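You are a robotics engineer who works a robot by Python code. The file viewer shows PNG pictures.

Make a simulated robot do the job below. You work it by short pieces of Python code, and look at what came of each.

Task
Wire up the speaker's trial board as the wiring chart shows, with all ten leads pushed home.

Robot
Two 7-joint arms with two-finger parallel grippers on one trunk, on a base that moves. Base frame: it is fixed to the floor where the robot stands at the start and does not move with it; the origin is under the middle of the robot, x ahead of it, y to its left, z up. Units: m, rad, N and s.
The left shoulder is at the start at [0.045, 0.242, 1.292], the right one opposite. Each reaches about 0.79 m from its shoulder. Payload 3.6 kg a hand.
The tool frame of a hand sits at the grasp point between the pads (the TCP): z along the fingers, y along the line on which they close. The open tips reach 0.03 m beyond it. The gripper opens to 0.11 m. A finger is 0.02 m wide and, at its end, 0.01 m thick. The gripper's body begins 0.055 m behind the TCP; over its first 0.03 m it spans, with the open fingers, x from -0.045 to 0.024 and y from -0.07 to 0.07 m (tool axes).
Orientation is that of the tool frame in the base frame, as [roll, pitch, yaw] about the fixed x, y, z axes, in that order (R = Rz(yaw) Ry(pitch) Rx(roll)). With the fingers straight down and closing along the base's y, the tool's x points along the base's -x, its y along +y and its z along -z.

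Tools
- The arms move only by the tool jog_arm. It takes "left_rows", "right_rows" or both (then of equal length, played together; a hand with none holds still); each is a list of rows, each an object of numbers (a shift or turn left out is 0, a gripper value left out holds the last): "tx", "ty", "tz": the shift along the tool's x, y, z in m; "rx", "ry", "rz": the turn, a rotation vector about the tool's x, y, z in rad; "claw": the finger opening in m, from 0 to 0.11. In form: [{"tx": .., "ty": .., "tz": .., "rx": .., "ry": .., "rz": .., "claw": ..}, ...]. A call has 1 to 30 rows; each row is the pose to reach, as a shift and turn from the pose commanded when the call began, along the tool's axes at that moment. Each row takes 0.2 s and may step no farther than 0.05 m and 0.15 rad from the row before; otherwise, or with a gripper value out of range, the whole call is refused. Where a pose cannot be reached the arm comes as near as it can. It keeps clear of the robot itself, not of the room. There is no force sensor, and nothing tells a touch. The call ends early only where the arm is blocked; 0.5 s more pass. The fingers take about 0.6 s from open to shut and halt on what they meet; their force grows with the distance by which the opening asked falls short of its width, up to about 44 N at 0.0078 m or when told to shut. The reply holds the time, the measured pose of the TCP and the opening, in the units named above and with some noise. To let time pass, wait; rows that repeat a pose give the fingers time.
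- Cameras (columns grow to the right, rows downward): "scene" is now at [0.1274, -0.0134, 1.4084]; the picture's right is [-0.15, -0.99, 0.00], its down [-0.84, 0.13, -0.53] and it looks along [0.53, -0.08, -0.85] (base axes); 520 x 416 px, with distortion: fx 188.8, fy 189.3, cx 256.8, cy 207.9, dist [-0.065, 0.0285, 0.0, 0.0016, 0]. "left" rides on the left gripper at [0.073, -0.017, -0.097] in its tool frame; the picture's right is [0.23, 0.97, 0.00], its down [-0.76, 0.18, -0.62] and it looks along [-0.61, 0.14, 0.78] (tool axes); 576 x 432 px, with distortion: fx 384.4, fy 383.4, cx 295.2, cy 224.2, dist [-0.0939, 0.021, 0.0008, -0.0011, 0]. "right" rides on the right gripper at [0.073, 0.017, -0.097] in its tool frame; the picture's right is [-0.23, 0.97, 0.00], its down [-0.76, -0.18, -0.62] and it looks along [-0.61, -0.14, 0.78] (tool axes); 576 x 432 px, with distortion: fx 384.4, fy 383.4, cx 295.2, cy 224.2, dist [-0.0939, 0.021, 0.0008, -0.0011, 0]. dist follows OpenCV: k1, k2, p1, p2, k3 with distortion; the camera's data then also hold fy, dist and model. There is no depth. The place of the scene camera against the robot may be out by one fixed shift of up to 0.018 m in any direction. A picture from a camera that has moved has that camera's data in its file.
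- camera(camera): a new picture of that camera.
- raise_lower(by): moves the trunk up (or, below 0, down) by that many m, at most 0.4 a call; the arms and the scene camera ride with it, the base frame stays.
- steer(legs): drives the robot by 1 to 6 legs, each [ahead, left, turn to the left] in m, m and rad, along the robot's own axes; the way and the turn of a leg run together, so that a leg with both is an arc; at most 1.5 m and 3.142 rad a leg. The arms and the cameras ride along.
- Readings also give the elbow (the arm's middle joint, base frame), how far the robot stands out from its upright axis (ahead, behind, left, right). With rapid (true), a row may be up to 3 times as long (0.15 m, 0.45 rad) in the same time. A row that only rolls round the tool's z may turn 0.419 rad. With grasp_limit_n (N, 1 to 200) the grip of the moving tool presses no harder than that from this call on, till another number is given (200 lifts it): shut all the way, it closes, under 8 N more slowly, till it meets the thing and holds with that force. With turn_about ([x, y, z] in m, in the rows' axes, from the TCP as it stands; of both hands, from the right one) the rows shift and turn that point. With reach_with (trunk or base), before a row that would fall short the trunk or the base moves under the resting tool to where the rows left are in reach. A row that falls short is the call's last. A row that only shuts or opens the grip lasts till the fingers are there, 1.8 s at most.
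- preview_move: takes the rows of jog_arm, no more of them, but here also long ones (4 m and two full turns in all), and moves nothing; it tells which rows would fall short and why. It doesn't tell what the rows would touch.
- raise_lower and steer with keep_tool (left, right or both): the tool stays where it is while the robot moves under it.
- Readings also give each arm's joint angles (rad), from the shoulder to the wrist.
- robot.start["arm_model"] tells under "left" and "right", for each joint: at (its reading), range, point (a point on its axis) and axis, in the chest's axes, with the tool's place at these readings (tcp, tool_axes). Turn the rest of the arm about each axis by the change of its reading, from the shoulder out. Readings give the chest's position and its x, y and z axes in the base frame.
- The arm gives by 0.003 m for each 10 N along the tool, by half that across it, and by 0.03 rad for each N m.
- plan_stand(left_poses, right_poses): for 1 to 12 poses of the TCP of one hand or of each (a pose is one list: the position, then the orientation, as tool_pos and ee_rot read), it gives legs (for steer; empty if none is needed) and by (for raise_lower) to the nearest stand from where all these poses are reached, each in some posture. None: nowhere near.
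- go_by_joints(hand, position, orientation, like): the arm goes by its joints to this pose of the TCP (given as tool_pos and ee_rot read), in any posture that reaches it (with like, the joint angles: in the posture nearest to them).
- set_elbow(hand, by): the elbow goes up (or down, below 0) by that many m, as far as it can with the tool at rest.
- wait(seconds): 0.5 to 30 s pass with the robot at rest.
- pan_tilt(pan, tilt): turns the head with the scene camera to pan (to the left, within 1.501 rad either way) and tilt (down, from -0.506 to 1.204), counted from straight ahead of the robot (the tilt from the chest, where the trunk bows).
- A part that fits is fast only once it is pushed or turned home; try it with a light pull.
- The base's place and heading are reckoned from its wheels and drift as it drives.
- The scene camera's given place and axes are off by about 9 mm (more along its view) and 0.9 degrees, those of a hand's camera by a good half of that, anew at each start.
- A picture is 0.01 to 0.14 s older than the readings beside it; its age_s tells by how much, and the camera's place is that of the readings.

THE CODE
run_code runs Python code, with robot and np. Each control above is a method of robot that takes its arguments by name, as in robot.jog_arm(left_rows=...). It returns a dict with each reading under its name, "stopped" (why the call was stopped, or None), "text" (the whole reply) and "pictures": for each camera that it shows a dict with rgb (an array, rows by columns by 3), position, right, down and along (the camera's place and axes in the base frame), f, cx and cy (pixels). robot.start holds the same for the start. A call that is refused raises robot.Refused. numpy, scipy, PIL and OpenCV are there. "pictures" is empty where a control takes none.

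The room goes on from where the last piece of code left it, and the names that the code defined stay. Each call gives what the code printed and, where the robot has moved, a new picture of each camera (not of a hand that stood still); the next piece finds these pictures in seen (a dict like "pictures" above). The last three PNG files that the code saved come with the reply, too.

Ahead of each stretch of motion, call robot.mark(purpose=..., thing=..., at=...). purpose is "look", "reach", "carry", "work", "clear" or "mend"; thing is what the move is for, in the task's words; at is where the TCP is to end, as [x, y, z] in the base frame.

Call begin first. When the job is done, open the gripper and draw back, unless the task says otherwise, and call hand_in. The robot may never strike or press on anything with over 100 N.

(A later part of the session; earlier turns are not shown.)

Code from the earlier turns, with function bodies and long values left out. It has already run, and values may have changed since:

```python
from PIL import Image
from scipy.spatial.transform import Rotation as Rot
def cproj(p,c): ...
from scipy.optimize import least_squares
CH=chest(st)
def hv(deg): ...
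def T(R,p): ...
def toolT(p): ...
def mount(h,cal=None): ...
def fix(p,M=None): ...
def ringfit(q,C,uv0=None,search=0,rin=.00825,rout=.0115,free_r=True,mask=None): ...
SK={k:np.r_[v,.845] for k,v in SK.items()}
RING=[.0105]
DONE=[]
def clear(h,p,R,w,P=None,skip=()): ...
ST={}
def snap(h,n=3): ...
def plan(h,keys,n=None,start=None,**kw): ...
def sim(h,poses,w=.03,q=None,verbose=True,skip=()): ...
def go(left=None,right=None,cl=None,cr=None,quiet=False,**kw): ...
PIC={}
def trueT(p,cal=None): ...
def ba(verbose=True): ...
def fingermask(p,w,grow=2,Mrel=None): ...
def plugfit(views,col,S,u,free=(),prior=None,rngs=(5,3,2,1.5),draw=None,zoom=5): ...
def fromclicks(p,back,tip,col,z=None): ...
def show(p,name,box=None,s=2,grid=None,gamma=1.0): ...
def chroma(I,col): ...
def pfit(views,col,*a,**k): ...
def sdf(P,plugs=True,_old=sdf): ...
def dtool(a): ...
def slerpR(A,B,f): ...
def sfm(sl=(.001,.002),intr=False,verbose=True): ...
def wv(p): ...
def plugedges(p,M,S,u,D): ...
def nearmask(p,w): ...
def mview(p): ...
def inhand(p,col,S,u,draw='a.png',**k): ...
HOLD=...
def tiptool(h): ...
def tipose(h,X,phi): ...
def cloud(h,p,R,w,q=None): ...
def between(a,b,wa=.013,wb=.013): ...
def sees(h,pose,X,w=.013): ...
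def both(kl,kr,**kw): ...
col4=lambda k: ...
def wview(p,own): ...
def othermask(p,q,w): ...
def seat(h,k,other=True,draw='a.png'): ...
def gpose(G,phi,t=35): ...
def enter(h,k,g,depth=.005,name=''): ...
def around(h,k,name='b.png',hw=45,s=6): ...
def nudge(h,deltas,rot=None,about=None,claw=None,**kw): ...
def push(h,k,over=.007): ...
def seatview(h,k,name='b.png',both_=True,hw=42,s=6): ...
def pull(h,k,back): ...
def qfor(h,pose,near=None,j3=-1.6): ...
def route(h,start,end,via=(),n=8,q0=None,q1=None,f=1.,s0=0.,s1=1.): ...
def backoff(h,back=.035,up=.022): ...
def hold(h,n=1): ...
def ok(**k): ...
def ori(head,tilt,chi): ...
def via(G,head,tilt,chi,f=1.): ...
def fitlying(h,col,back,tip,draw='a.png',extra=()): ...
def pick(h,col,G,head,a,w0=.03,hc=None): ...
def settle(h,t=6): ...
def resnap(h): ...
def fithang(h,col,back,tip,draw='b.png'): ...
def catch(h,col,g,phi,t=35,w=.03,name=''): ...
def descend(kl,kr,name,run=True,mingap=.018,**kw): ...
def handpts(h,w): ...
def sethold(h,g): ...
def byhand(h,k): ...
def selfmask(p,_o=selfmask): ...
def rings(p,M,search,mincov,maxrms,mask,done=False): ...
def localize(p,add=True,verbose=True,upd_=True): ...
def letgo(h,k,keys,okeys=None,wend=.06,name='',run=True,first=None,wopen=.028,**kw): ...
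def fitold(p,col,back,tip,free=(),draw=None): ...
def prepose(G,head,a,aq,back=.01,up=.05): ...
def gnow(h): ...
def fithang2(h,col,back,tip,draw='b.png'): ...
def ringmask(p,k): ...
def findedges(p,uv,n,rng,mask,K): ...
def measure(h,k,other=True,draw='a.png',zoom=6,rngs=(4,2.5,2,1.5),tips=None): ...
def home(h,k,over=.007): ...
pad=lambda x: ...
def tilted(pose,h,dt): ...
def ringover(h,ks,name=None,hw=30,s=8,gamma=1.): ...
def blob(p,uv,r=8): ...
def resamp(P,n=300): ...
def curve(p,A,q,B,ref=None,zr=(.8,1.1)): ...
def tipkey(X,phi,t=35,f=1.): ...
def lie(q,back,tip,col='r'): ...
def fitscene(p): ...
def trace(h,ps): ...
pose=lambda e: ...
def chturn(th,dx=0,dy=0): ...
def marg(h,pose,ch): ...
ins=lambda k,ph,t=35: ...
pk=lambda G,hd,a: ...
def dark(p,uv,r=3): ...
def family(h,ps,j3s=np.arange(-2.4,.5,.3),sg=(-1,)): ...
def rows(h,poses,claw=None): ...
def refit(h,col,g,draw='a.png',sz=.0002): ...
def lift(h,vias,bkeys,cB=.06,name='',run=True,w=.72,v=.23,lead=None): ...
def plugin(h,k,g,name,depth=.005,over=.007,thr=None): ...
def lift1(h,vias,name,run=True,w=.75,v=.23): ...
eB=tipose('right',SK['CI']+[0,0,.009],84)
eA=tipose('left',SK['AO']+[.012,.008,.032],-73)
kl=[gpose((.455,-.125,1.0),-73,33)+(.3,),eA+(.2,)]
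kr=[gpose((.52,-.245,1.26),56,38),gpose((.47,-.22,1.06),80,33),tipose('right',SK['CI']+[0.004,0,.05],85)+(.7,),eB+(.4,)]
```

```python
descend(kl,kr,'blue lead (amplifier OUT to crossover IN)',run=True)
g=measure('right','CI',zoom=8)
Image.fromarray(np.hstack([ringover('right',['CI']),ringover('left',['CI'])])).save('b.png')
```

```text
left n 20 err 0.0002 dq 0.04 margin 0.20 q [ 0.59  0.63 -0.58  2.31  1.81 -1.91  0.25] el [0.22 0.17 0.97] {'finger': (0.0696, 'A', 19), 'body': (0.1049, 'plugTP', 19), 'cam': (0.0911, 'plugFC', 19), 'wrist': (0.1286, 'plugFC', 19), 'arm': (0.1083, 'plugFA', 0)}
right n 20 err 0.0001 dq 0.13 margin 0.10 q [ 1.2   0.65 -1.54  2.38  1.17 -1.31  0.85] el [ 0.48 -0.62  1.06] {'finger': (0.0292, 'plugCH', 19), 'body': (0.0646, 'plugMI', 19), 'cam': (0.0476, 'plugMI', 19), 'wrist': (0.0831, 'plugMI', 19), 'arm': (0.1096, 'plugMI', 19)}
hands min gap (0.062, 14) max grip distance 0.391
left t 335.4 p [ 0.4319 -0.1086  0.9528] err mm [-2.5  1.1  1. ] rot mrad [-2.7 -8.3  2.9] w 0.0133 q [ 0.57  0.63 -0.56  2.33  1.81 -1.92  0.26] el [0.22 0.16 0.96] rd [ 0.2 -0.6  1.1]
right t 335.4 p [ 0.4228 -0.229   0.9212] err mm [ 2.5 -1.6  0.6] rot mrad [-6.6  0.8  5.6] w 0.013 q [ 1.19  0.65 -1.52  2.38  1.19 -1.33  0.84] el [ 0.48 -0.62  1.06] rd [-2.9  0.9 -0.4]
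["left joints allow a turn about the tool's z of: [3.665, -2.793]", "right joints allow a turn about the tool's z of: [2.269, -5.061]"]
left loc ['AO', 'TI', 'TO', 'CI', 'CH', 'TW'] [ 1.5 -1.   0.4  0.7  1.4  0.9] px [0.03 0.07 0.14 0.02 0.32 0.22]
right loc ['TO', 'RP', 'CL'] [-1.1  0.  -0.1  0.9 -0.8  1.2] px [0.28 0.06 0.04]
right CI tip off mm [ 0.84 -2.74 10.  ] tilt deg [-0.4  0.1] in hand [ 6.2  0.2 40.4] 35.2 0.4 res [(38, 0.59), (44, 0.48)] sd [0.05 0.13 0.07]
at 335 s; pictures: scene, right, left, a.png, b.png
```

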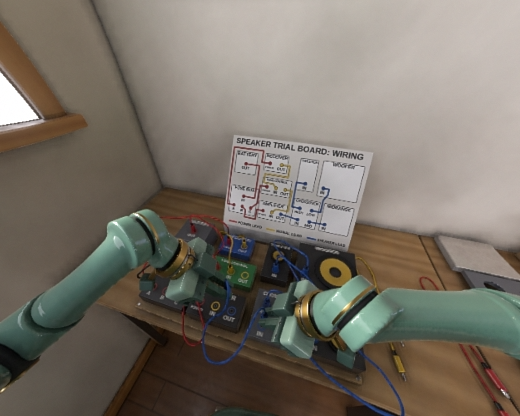

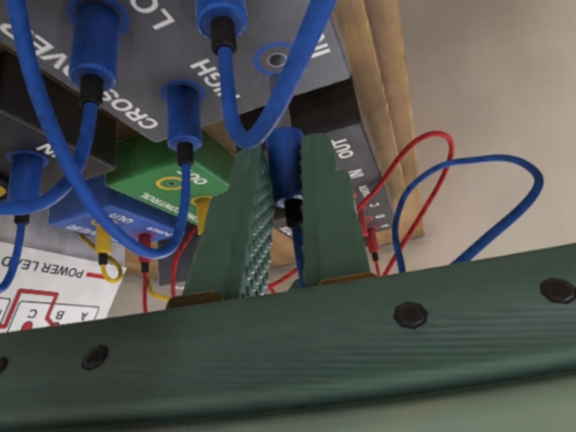

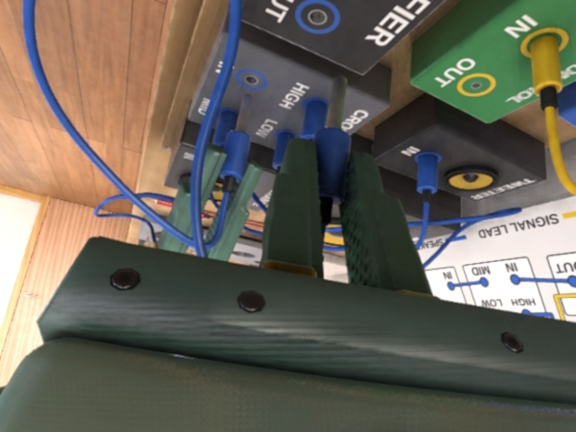

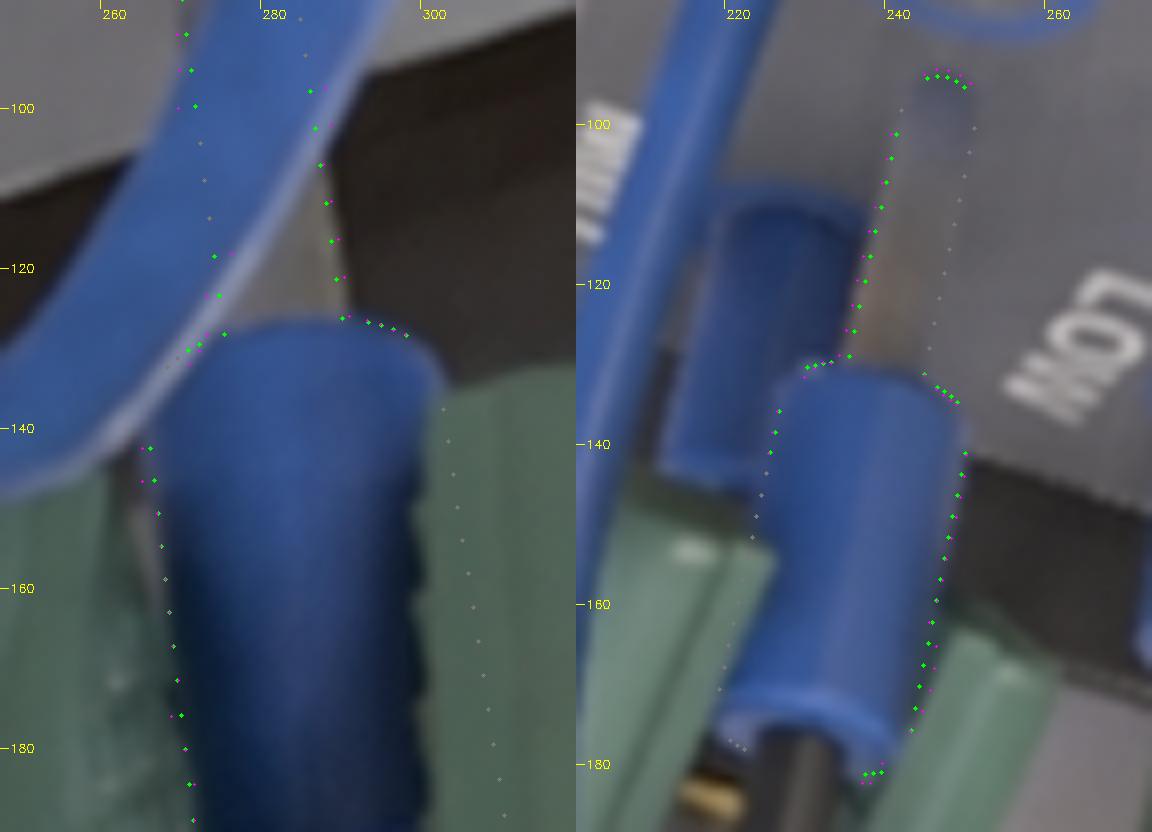

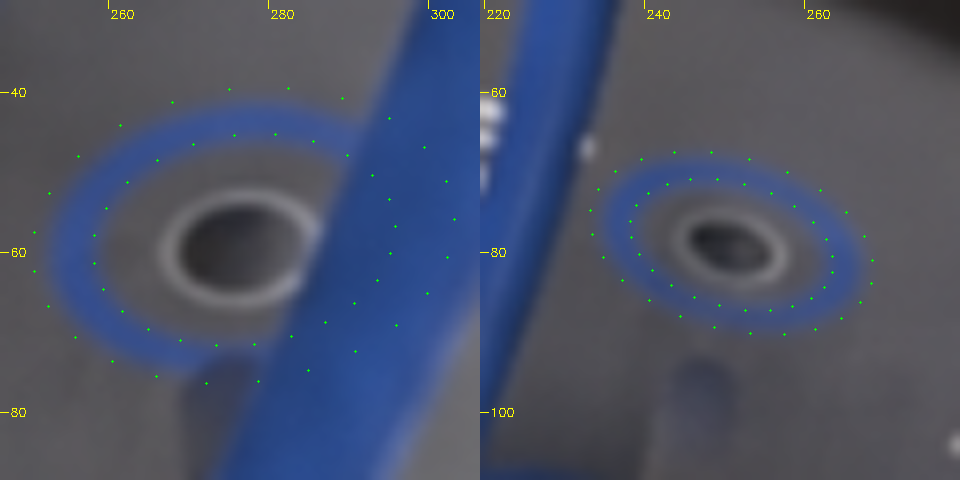

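```python
localize(PIC['right'],add=False,extra={'CI':(276.8,59.6)})
g=measure('right','CI',zoom=8)
if np.linalg.norm(g['off'][:2]-[.0008,-.0027])<.001: plugin('right','CI',g,'blue plug into crossover IN',depth=.005)
```

```text
right loc ['TO', 'RP', 'CH', 'CL', 'TW', 'CI'] [-1.3 -0.3  0.   0.6 -1.2  1.2] px [0.21 0.06 0.46 0.67 0.63 0.05]
right CI tip off mm [ 0.79 -2.79  9.88] tilt deg [-0.3 -0.1] in hand [ 6.   0.1 40.8] 35.3 0.3 res [(38, 0.55), (44, 0.58)] sd [0.05 0.13 0.07]
["right joints allow a turn about the tool's z of: [2.443, -5.061]"]
right t 336.7 moved [ -0.48   2.96 -14.87] asked [ -0.79   2.79 -14.88] rot [-0.7  1.2 -1.2] w 0.013 rings 2
tip by hand [ 0.42  0.11 -5.01]
depth -4.8 slip 0.0
["right joints allow a turn about the tool's z of: [2.793, -5.061]"]
right loc ['RO'] [ 0.5 -0.7 -0.7 -0.2  0.2 -0.3] px [0.01]
right t 338.3 moved [  0.4    0.03 -25.94] asked [  0.     0.   -32.24] rot [16.7 -1.5 -5.2] w 0.0129 rings 1
shoulder by hand [ 0.73 -0.18 -0.03]
["right joints allow a turn about the tool's z of: [2.793, -5.061]"]
right t 339.4 moved [-0.59 -0.38  0.75] asked [0.   0.   8.27] rot [-10.3   2.5  -2.5] w 0.013 rings 2
shoulder by hand [ 0.31 -0.08  0.02]
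at 339 s; pictures: scene, right, a.png, b.png
```

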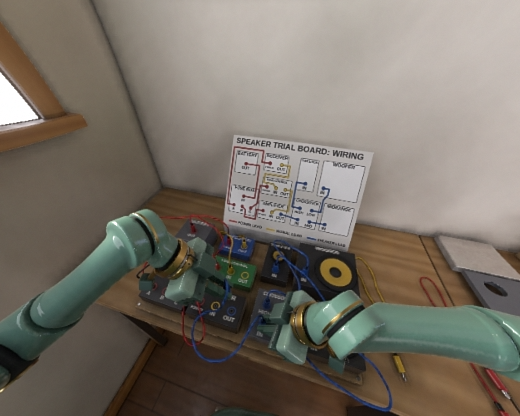

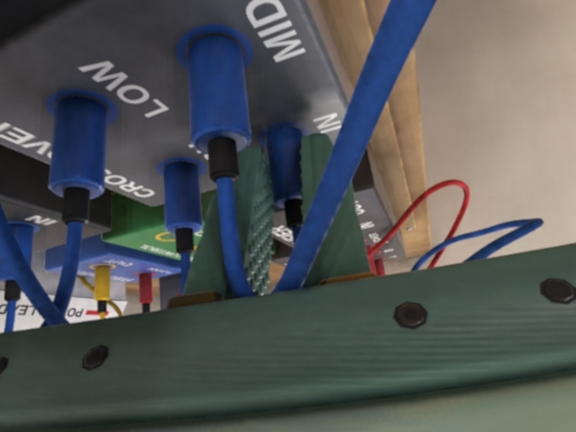

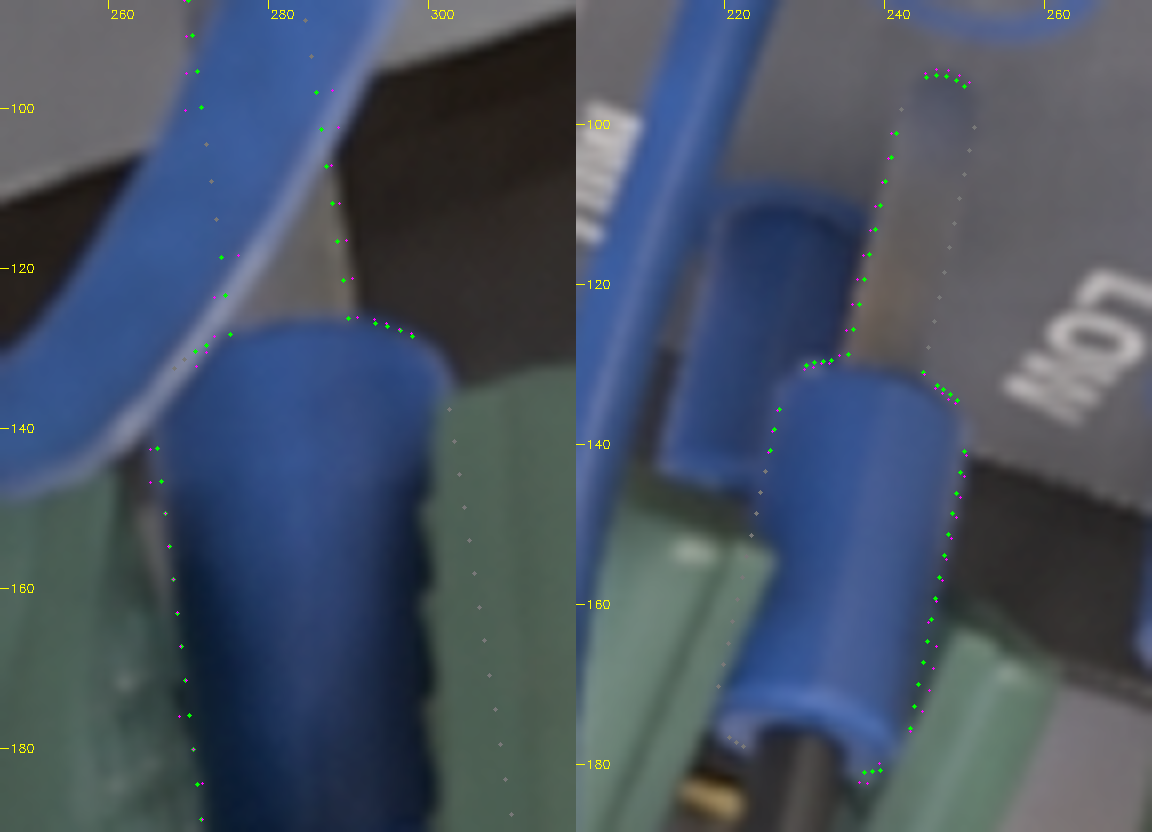

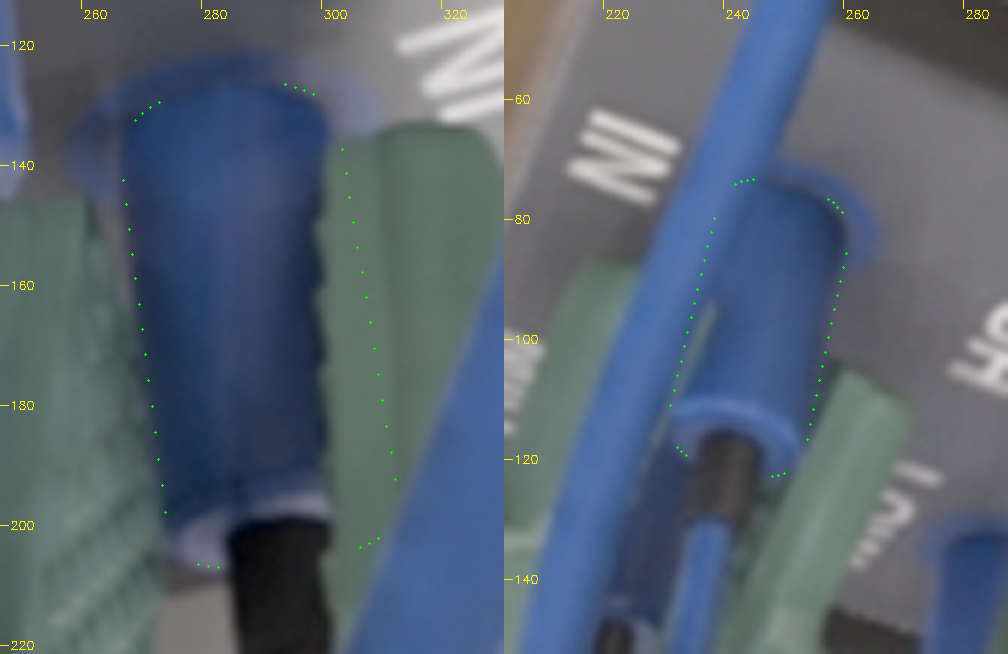

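```python
eA=tipose('left',SK['AO']+[0,0,.009],-76)
vw=gpose((.45,-.235,.975),93)
print(sees('right',vw,col4('AO'),.05),sees('left',eA,col4('AO')))
keys=[(ST['right']['p']+[0,-.02,.04],ST['right']['R'],.6),gpose((.432,-.235,.945),89),vw+(.8,)]
r=letgo('right','CI',keys,[eA+(.6,)],name='blue plug to amplifier OUT',wopen=.026,wend=.05)
if r:
    g=measure('left','AO',zoom=8)
    Image.fromarray(np.hstack([ringover('right',['AO']),ringover('left',['AO'])])).save('b.png')
```

```text
[([321, 77], 'ok'), ([324, 90], 'ok'), ([333, 136], 'ok'), ([340, 177], 'ok')] [([342, 60], 'ok'), ([339, 82], 'hid'), ([329, 161], 'hid'), ([319, 234], 'hid')]
left n 10 err 0.0001 dq 0.03 margin 0.19 q [ 0.51  0.61 -0.58  2.31  1.77 -1.91  0.16] el [0.2  0.16 0.95] {'finger': (0.0466, 'A', 9), 'body': (0.0884, 'plugTP', 9), 'cam': (0.0723, 'plugFC', 9), 'wrist': (0.108, 'plugFC', 9), 'arm': (0.1051, 'plugFA', 9)}
right n 10 err 0.0001 dq 0.14 margin 0.09 q [ 1.42  0.75 -1.42  2.36  1.63 -1.27  0.54] el [ 0.49 -0.64  1.12] {'finger': (0.0079, 'C', 0), 'body': (0.03, 'plugCM', 0), 'cam': (0.0252, 'plugMI', 0), 'wrist': (0.044, 'plugMI', 0), 'arm': (0.0705, 'plugMI', 0)}
hands min gap (0.077, 5) max grip distance 0.125
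left t 342.0 p [ 0.4204 -0.1175  0.9282] err mm [-2.6  0.1 -0.7] rot mrad [-1.7 -0.7  4.7] w 0.0133 q [ 0.49  0.6  -0.57  2.32  1.76 -1.92  0.17] el [0.2  0.15 0.95] rd [ 1.1 -0.5 -0.4]
right t 342.0 p [ 0.4505 -0.2469  0.9948] err mm [-0.1  0.7  1.8] rot mrad [-1.   0.6  2.7] w 0.0501 q [ 1.42  0.75 -1.42  2.37  1.63 -1.28  0.54] el [ 0.49 -0.64  1.12] rd [-1.5  0.4  0.6]
["left joints allow a turn about the tool's z of: [3.491, -2.793]", "right joints allow a turn about the tool's z of: [2.443, -3.491]"]
right loc ['FIN', 'AI', 'TP', 'TI', 'TO', 'RP', 'RO'] [ 0.6 -0.8  0.7  0.3 -0.7 -1. ] px [1.52 0.05 0.43 0.19 0.02 0.07 0.05]
left loc ['AO', 'TO', 'CI', 'CM', 'TW'] [ 1.5 -1.3  0.5  0.3  2.3  0.1] px [0.05 0.04 0.06 0.58 0.39]
left AO tip off mm [-1.2  -1.64  8.05] tilt deg [-0.9  1.1] in hand [ 9.9  0.1 37.2] 36.8 -0.5 res [(32, 0.41), (27, 0.68)] sd [0.1  0.2  0.08]
at 342 s; pictures: scene, right, left, a.png, b.png
```

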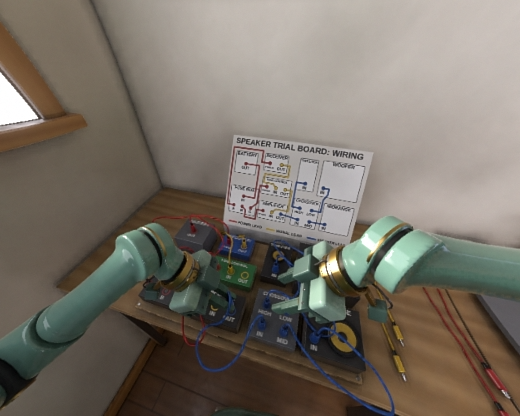

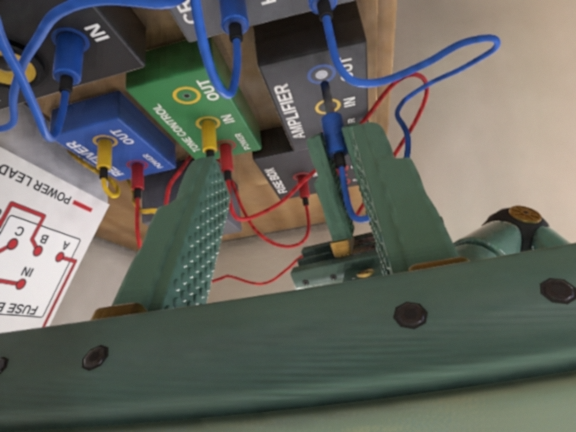

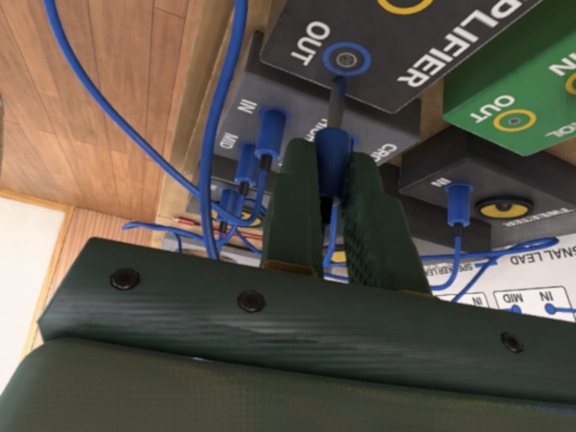

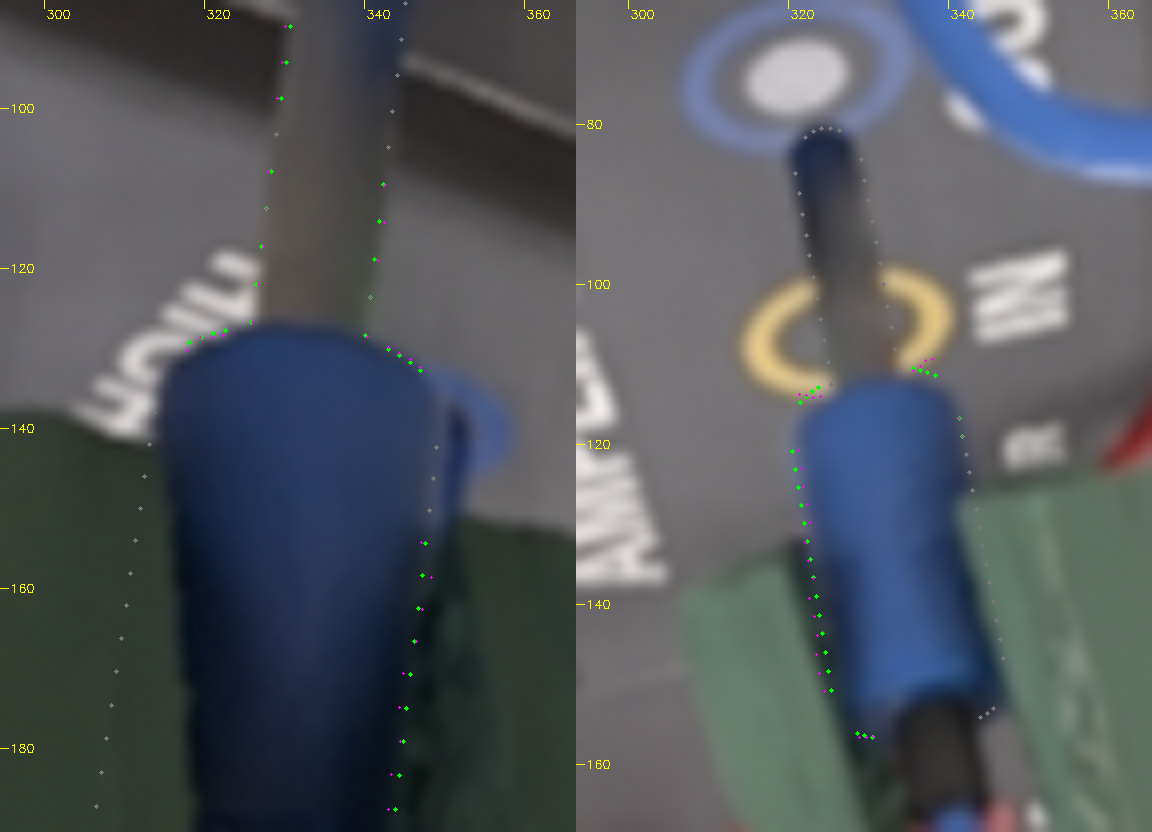

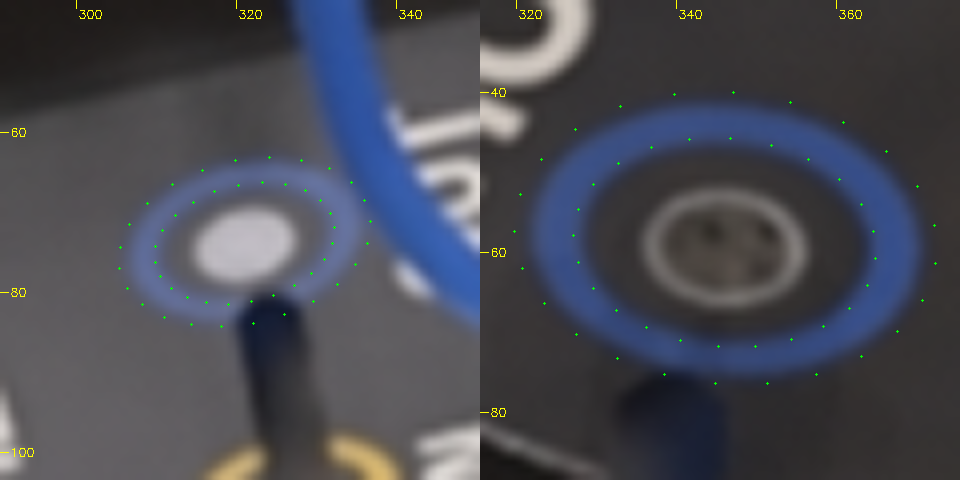

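```python
g['off'][0]+=.0002
plugin('left','AO',g,'blue plug into amplifier OUT',depth=.005)
```

```text
["left joints allow a turn about the tool's z of: [3.142, -2.967]"]
left t 343.5 moved [  0.55   3.33 -12.59] asked [ -0.01   2.87 -13.35] rot [-19.3  -9.6  -6.3] w 0.0133 rings 5
tip by hand [ 0.15  0.45 -4.25]
depth -4.2 slip 0.4
["left joints allow a turn about the tool's z of: [2.967, -2.967]"]
left t 345.0 moved [ -4.78   3.27 -24.76] asked [  0.     0.   -32.75] rot [-3.3 -8.8 -2.4] w 0.0133 rings 2
shoulder by hand [-2.04 -1.05 -1.67]
NOT HOME?
at 345 s; pictures: scene, left, b.png
```

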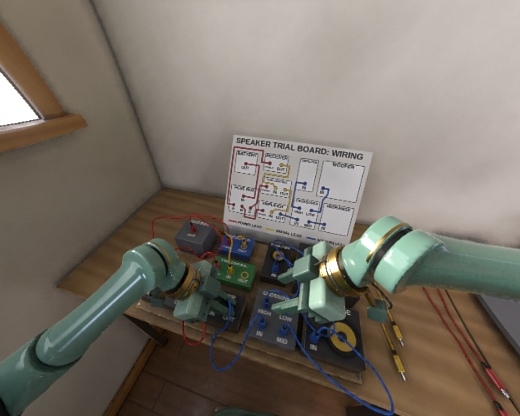

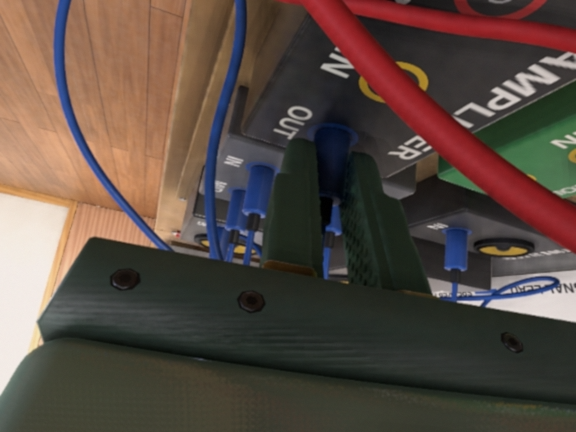

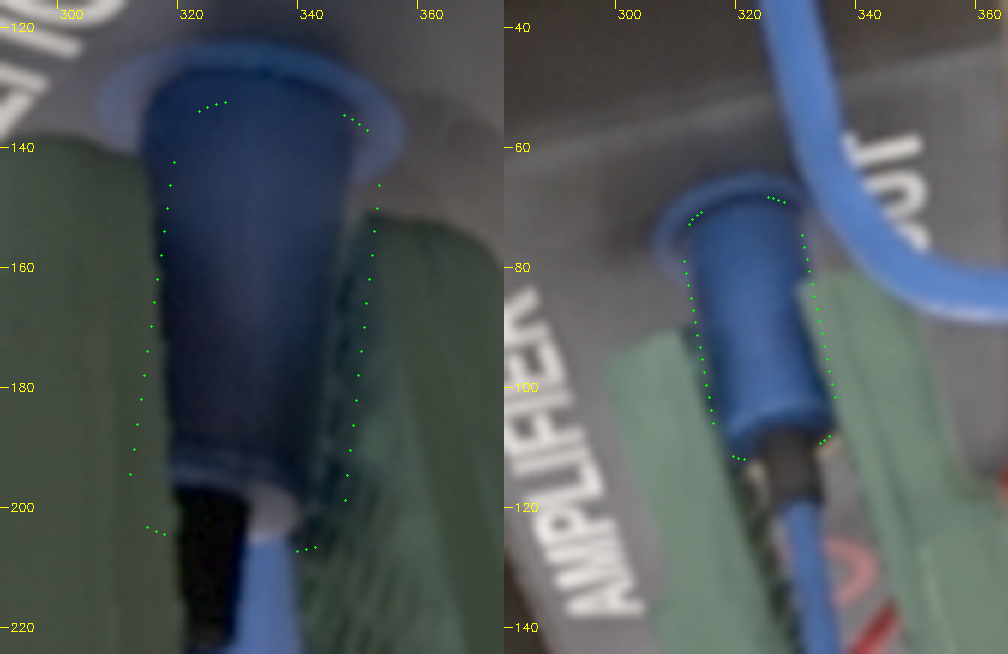

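```python
def loc1(h,ks,search=.002,keep=None):
    "locate a hand view on the named rings only"
    p=PIC[h];M0=trueT(p);t=toolT(p)[:3,3]
    def Mx(d): Rr=Rot.from_rotvec(d[3:]).as_matrix();return T(Rr@M0[:3,:3],t+Rr@(M0[:3,3]-t)+d[:3])
    d=np.zeros(6) if keep is None else np.array(keep,float)
    for it in range(3):
        p['M0']=Mx(d);mask=selfmask(p);ob=[]
        for k in ks:
            with np.errstate(all='ignore'): f=ringfit(fix(p,Mx(d)),SK[k],search=0,rin=RING[0]*.717,rout=RING[0],mask=~mask,free_r=False)
            if f: ob.append((k,f['uv'],f['rms'],f['cov'],f['amp']))
        X=np.array([SK[o[0]] for o in ob]);uv=np.array([o[1] for o in ob])
        def F(d): M=Mx(d);return np.r_[(cproj(p,(X-M[:3,3])@M[:3,:3])-uv).ravel()/.25,d[:3]/.0015,d[3:]/.0015]
        o=least_squares(F,d,x_scale=1e-3,loss='soft_l1');d=o.x
    print([(x[0],np.round(x[2:],2).tolist()) for x in ob],(d*1e3).round(1),(o.fun[:-6]*.25).round(2))
    p['M']=Mx(d);p['Tt']=p['M']@np.linalg.inv(mount(h));p['nr']=min(len(ob),2);ST[h]['p'],ST[h]['R']=p['Tt'][:3,3].copy(),p['Tt'][:3,:3].copy()
PIC['left']=snap('left',6);loc1('left',['AO','AI','TW'],keep=[.0015,-.0012,.0005,0,.001,0])
print(byhand('left','AO')*1e3);PIC['right']=snap('right',6);localize(PIC['right'],add=False);seatview('left','AO');gs=seat('left','AO',draw=None)
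```

```text
[('AO', [0.69, 0.08, 32.04]), ('AI', [0.49, 0.0, 97.89]), ('TW', [0.31, 0.5, 70.82])] [ 2.8 -2.4  0.3 -0.6 -0.6  0.9] [ 0.97  0.06 -0.25 -0.07 -0.    0.08]
[ 0.1662  0.0822 -0.1931]
right loc ['FIN', 'TI', 'TO', 'RP', 'RO'] [ 0.6 -0.4  0.4  0.5 -1.3 -1.9] px [1.17 0.05 0.08 0.06 0.04]
left AO gap mm [ 0.1  -0.43 -3.18] by hand [ 0.65 -0.9  -0.78] [(27, 0.52), (28, 0.62)]
at 345 s; pictures: b.png
```

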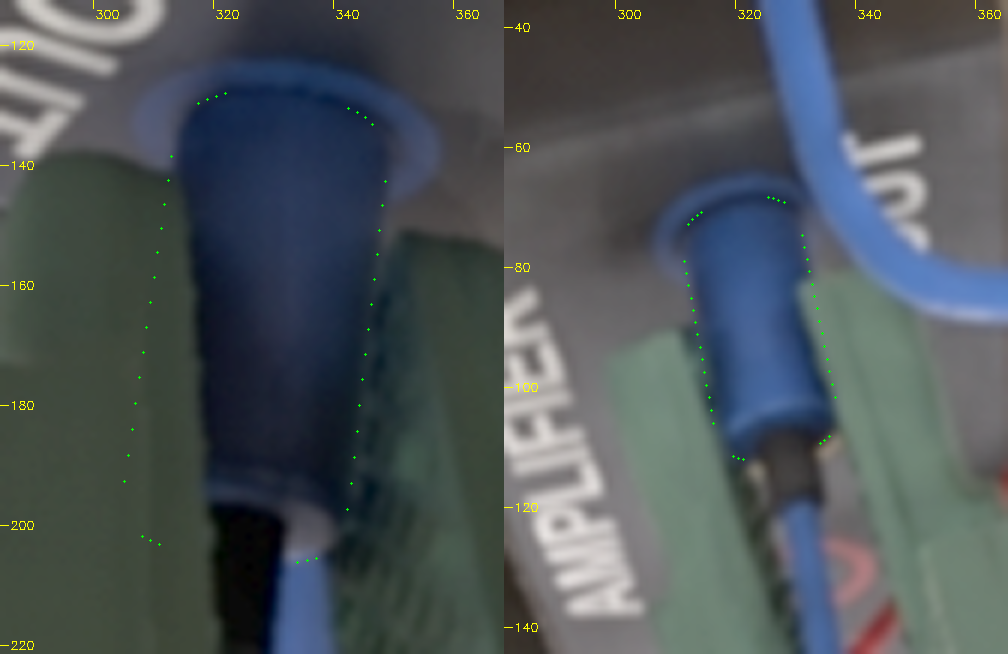

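```python
bR=PIC['right'];pull('left','AO',.0098)
PIC['left']=snap('left',6);loc1('left',['AO','AI','TW'],keep=[.002,-.002,.0004,0,0,0]);print(byhand('left','AO')*1e3)
PIC['right']=snap('right',6);localize(PIC['right'],add=False);seatview('left','AO')
Sx=snap('scene',6);fitscene(Sx);qs=fix(Sx);show(Sx,'a.png',(340,240,520,416),5,10,.8)
```

```text
["left joints allow a turn about the tool's z of: [2.967, -2.967]"]
left loc ['TW'] [-0.4 -0.9  1.1 -0.2 -0.2 -0.3] px [0.17]
left t 345.6 moved [-0.67  1.06  0.29] asked [0.  0.  9.8] rot [ 9.5  8.5 -1.9] w 0.0133 rings 1
shoulder by hand [-0.08 -0.04 -0.98]
[('AO', [0.68, 0.08, 32.47]), ('AI', [0.61, 0.0, 80.86]), ('TW', [0.3, 0.5, 71.85])] [ 1.1 -2.8  0.4 -0.5 -0.3  1.2] [ 0.54  0.11 -0.25 -0.09  0.01  0.04]
[ 0.4367  0.2137 -0.3391]
right loc ['TP', 'TI', 'TO', 'RP', 'RO'] [ 0.6 -1.3  1.2  0.4  0.  -0.5] px [0.34 0.17 0.03 0.08 0.1 ]
scene 1 [ 0.8  1.2 -0.3 -0.6  0.4 -0.2]
at 346 s; pictures: scene, b.png, a.png
```

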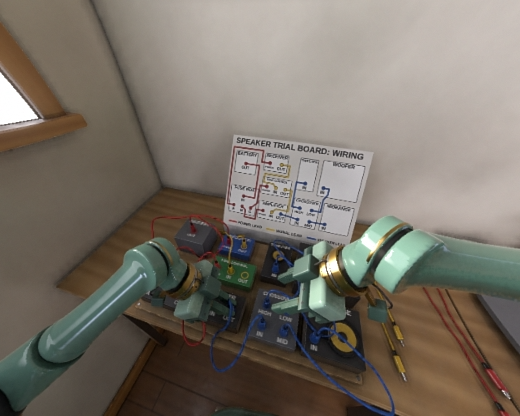

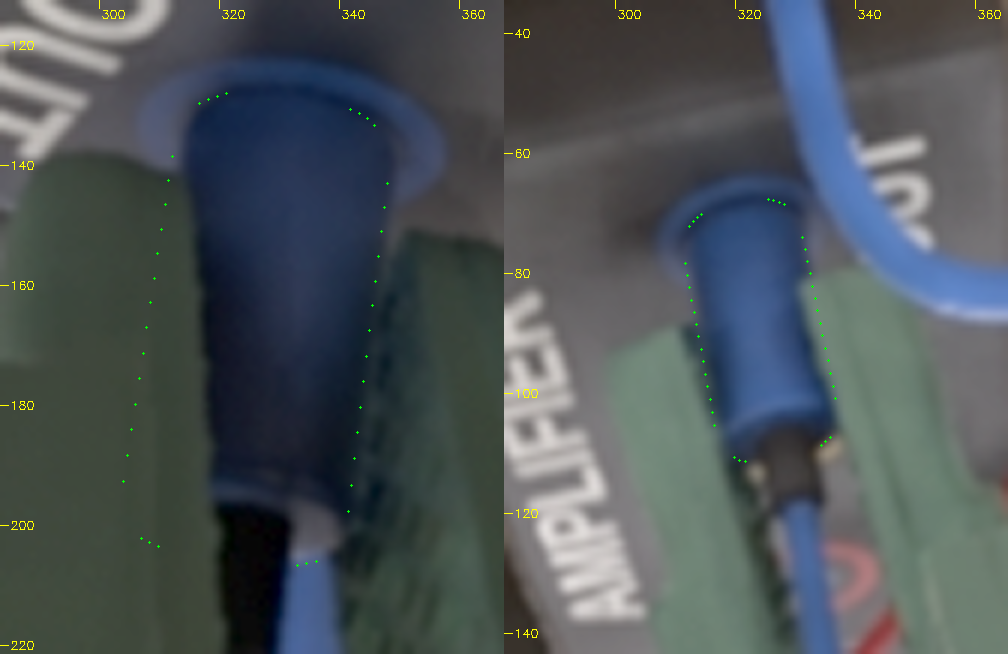

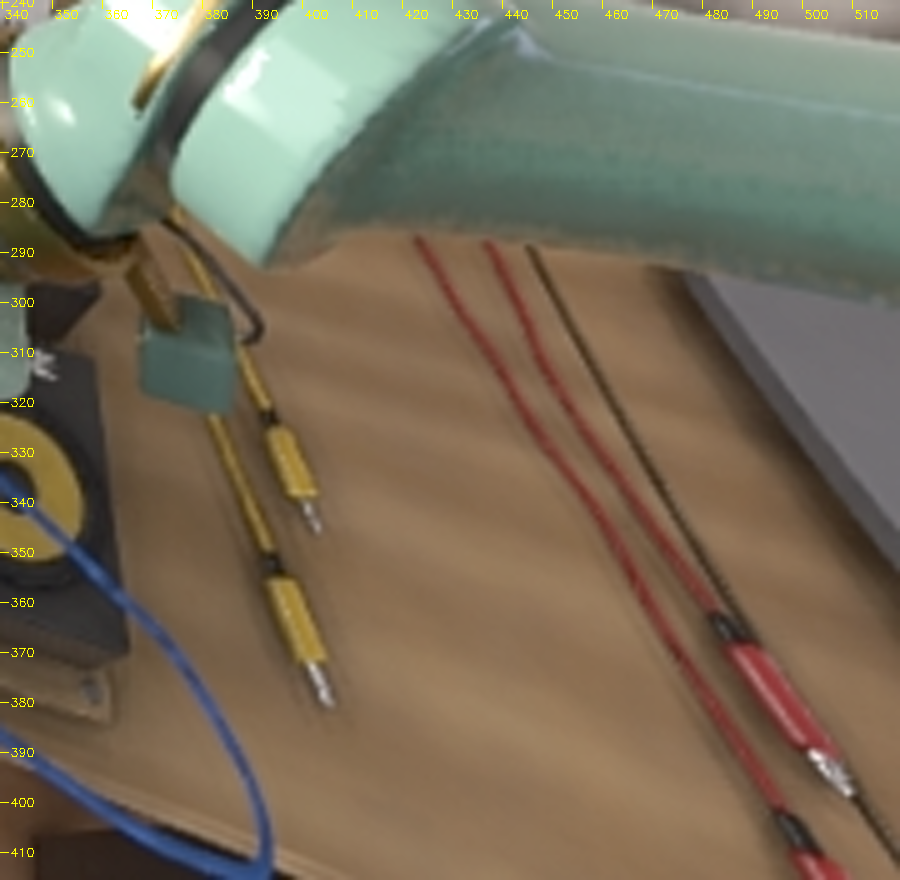

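```python
y1=lie(qs,(396,355.5),(405.5,381),'y');y2=lie(qs,(394.5,325),(403,346),'y')
for nm,y in (('1',y1),('2',y2)):
    for hd in (-168,-175,-182):
        ps=pk(y['G'],hd,50);print(nm,hd,clear('right',*ps,.03,skip=('table',)),marg('right',ps,CH))
```

```text
len 0.042 S [ 0.4446 -0.525   0.8061] head 191.5
len 0.044 S [ 0.5112 -0.5364  0.8061] head 192.6
1 -168 {'finger': (0.0527, 'M'), 'body': (0.0206, 'M'), 'cam': (0.0861, 'O'), 'wrist': (0.0341, 'O')} (0.25, 5)
1 -175 {'finger': (0.0601, 'M'), 'body': (0.0292, 'M'), 'cam': (0.0906, 'O'), 'wrist': (0.0478, 'O')} (0.23, 5)
1 -182 {'finger': (0.0633, 'M'), 'body': (0.0374, 'M'), 'cam': (0.0964, 'O'), 'wrist': (0.0621, 'O')} (0.23, 5)
2 -168 {'finger': (0.0735, 'O'), 'body': (0.035, 'O'), 'cam': (0.094, 'O'), 'wrist': (0.0398, 'chart')} (0.15, 5)
2 -175 {'finger': (0.0769, 'M'), 'body': (0.048, 'O'), 'cam': (0.1001, 'O'), 'wrist': (0.0545, 'chart')} (0.13, 5)
2 -182 {'finger': (0.0778, 'M'), 'body': (0.0569, 'O'), 'cam': (0.1036, 'O'), 'wrist': (0.0715, 'chart')} (0.12, 5)
at 346 s; pictures: none, as the robot has not moved
```

```python
G=y1['G'];hd=-170
kr=[via((.49,-.30,1.02),100,26,-100,.9),via((.52,-.44,1.0),150,22,-135),via((.495,-.505,.93),-175,32,-162),prepose(G+.006*hv(hd-90),hd,50,38)+(.6,)]
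a=plan('right',kr,v=.2,w=.7,sm=.2);trace('right',a)
WAIT=gpose(np.array([.52,-.155,1.04])-.10*hv(-66),-66)
kl=[(ST['left']['p']+[-.006,.024,.04],ST['left']['R'],.6),gpose((.435,-.09,.985),-73),WAIT+(.7,)]
b=hold('left')+plan('left',kl,v=.14,sm=.18);sim('left',b,w=.026,skip=('plugAO',));sim('right',a,w=.04);between(b,a,.03,.05)
print(ok(left=b+[b[-1]]*(len(a)-len(b)),right=a),sees('right',a[-1],[G,G+.02*y1['u'],G+.034*y1['u']],.036))
```

```text
0 [ 0.451 -0.237  0.978] tilt 35 e 0.000 [ 1.43  0.76 -1.41  2.36  1.65 -1.28  0.54] [ 0.49 -0.64  1.12]
1 [ 0.456 -0.245  0.984] tilt 34 e 0.000 [ 1.45  0.78 -1.41  2.36  1.71 -1.3   0.55] [ 0.49 -0.65  1.13]
2 [ 0.467 -0.262  0.995] tilt 31 e 0.000 [ 1.51  0.82 -1.4   2.34  1.83 -1.34  0.56] [ 0.49 -0.66  1.15]
3 [ 0.48  -0.285  1.007] tilt 28 e 0.000 [ 1.59  0.87 -1.41  2.3   1.99 -1.41  0.58] [ 0.48 -0.67  1.17]
4 [ 0.49  -0.311  1.014] tilt 25 e 0.000 [ 1.64  0.91 -1.43  2.26  2.13 -1.48  0.62] [ 0.47 -0.68  1.18]
5 [ 0.498 -0.337  1.014] tilt 22 e 0.000 [ 1.68  0.96 -1.46  2.22  2.23 -1.55  0.67] [ 0.47 -0.69  1.19]
6 [ 0.503 -0.361  1.011] tilt 21 e 0.000 [ 1.71  1.   -1.5   2.18  2.32 -1.61  0.72] [ 0.46 -0.7   1.19]
7 [ 0.509 -0.386  1.007] tilt 20 e 0.000 [ 1.74  1.03 -1.54  2.14  2.4  -1.68  0.78] [ 0.45 -0.71  1.19]
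8 [ 0.514 -0.411  1.003] tilt 20 e 0.000 [ 1.76  1.06 -1.59  2.08  2.48 -1.76  0.84] [ 0.44 -0.72  1.2 ]
9 [ 0.516 -0.433  0.997] tilt 21 e 0.000 [ 1.78  1.08 -1.64  2.04  2.54 -1.82  0.91] [ 0.44 -0.72  1.2 ]
10 [ 0.515 -0.451  0.986] tilt 22 e 0.000 [ 1.79  1.09 -1.69  2.01  2.57 -1.88  1.  ] [ 0.44 -0.73  1.2 ]
11 [ 0.51  -0.467  0.971] tilt 24 e 0.000 [ 1.8   1.09 -1.75  1.99  2.58 -1.92  1.1 ] [ 0.44 -0.73  1.2 ]
12 [ 0.505 -0.48   0.956] tilt 26 e 0.000 [ 1.79  1.08 -1.81  1.96  2.59 -1.95  1.19] [ 0.44 -0.72  1.2 ]
13 [ 0.499 -0.493  0.941] tilt 29 e 0.000 [ 1.78  1.07 -1.87  1.93  2.6  -1.97  1.27] [ 0.44 -0.72  1.19]
14 [ 0.492 -0.503  0.923] tilt 32 e 0.000 [ 1.76  1.06 -1.91  1.91  2.59 -1.97  1.33] [ 0.45 -0.72  1.19]
15 [ 0.485 -0.508  0.903] tilt 34 e 0.000 [ 1.72  1.04 -1.94  1.88  2.56 -1.95  1.37] [ 0.45 -0.72  1.18]
16 [ 0.478 -0.511  0.884] tilt 36 e 0.000 [ 1.68  1.02 -1.96  1.86  2.53 -1.93  1.39] [ 0.45 -0.71  1.17]
17 [ 0.473 -0.513  0.87 ] tilt 37 e 0.000 [ 1.65  1.   -1.98  1.84  2.51 -1.91  1.4 ] [ 0.45 -0.71  1.16]
18 [ 0.47  -0.514  0.863] tilt 38 e 0.000 [ 1.63  1.   -1.99  1.83  2.51 -1.9   1.4 ] [ 0.46 -0.71  1.16]
19 [ 0.47  -0.514  0.862] tilt 38 e 0.000 [ 1.63  1.   -1.99  1.83  2.5  -1.89  1.4 ] [ 0.46 -0.71  1.16]
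left n 14 err 0.0001 dq 0.09 margin 0.17 q [ 0.95  0.77 -0.53  2.22  2.16 -1.99  0.45] el [0.26 0.21 1.04] {'finger': (0.0069, 'A', 0), 'body': (0.0579, 'plugTP', 0), 'cam': (0.0397, 'plugFC', 0), 'wrist': (0.0679, 'plugFC', 0), 'arm': (0.0779, 'plugFC', 0)}
right n 20 err 0.0001 dq 0.16 margin 0.15 q [ 1.63  1.   -1.99  1.83  2.5  -1.89  1.4 ] el [ 0.46 -0.71  1.16] {'finger': (0.05, 'table', 19), 'body': (0.0457, 'O', 19), 'cam': (0.1248, 'plugMI', 0), 'wrist': (0.0883, 'O', 19), 'arm': (0.108, 'O', 19)}
hands min gap (0.101, 0) max grip distance 0.484
True [([290, 174], 'ok'), ([283, 137], 'ok'), ([277, 111], 'ok')]
at 346 s; pictures: scene
```

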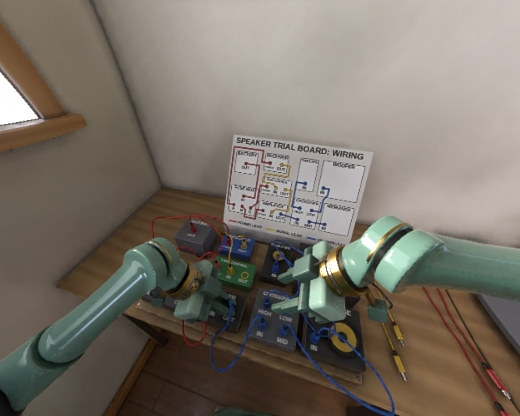

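```python
DONE.append('AO');HOLD['left']=None
robot.mark(purpose='reach',thing='yellow lead (tone control OUT to amplifier IN)',at=a[-1][0].tolist())
go(left=b,right=a,cl=[.026]*5+list(np.linspace(.026,.06,len(b)-5)),cr=np.linspace(.05,.036,len(a)))
for h in('left','right'): localize(PIC[h])
g=refit('right','y',y1)
```

```text
left t 349.8 p [ 0.4717 -0.0483  1.061 ] err mm [-2.5  3.9  3. ] rot mrad [ 0.2 -2.9  3.2] w 0.0603 q [ 0.95  0.78 -0.53  2.23  2.17 -1.98  0.44] el [0.26 0.21 1.05] rd [-0.5 -0.9 -0.2]
right t 349.8 p [ 0.4837 -0.5103  0.8783] err mm [ 0.6  1.3 -1.4] rot mrad [-0.4 -5.5  6.9] w 0.0361 q [ 1.61  0.99 -1.97  1.83  2.49 -1.89  1.4 ] el [ 0.45 -0.71  1.16] rd [-2.8 -0.3 -0. ]
["left joints allow a turn about the tool's z of: [4.014, -2.793]", "right joints allow a turn about the tool's z of: [1.92, -5.061]"]
left loc ['RO', 'CH', 'TW', 'WO'] [ 0.3 -1.6  0.9  0.4 -0.7 -1.4] px [0.03 0.06 0.06 1.25]
right loc [] [0. 0. 0. 0. 0. 0.] px []
S [ 0.4439 -0.5243  0.806 ] G [ 0.4635 -0.5199  0.8061] head 192.7 [(47, 0.13)]
at 350 s; pictures: scene, right, left, a.png
```

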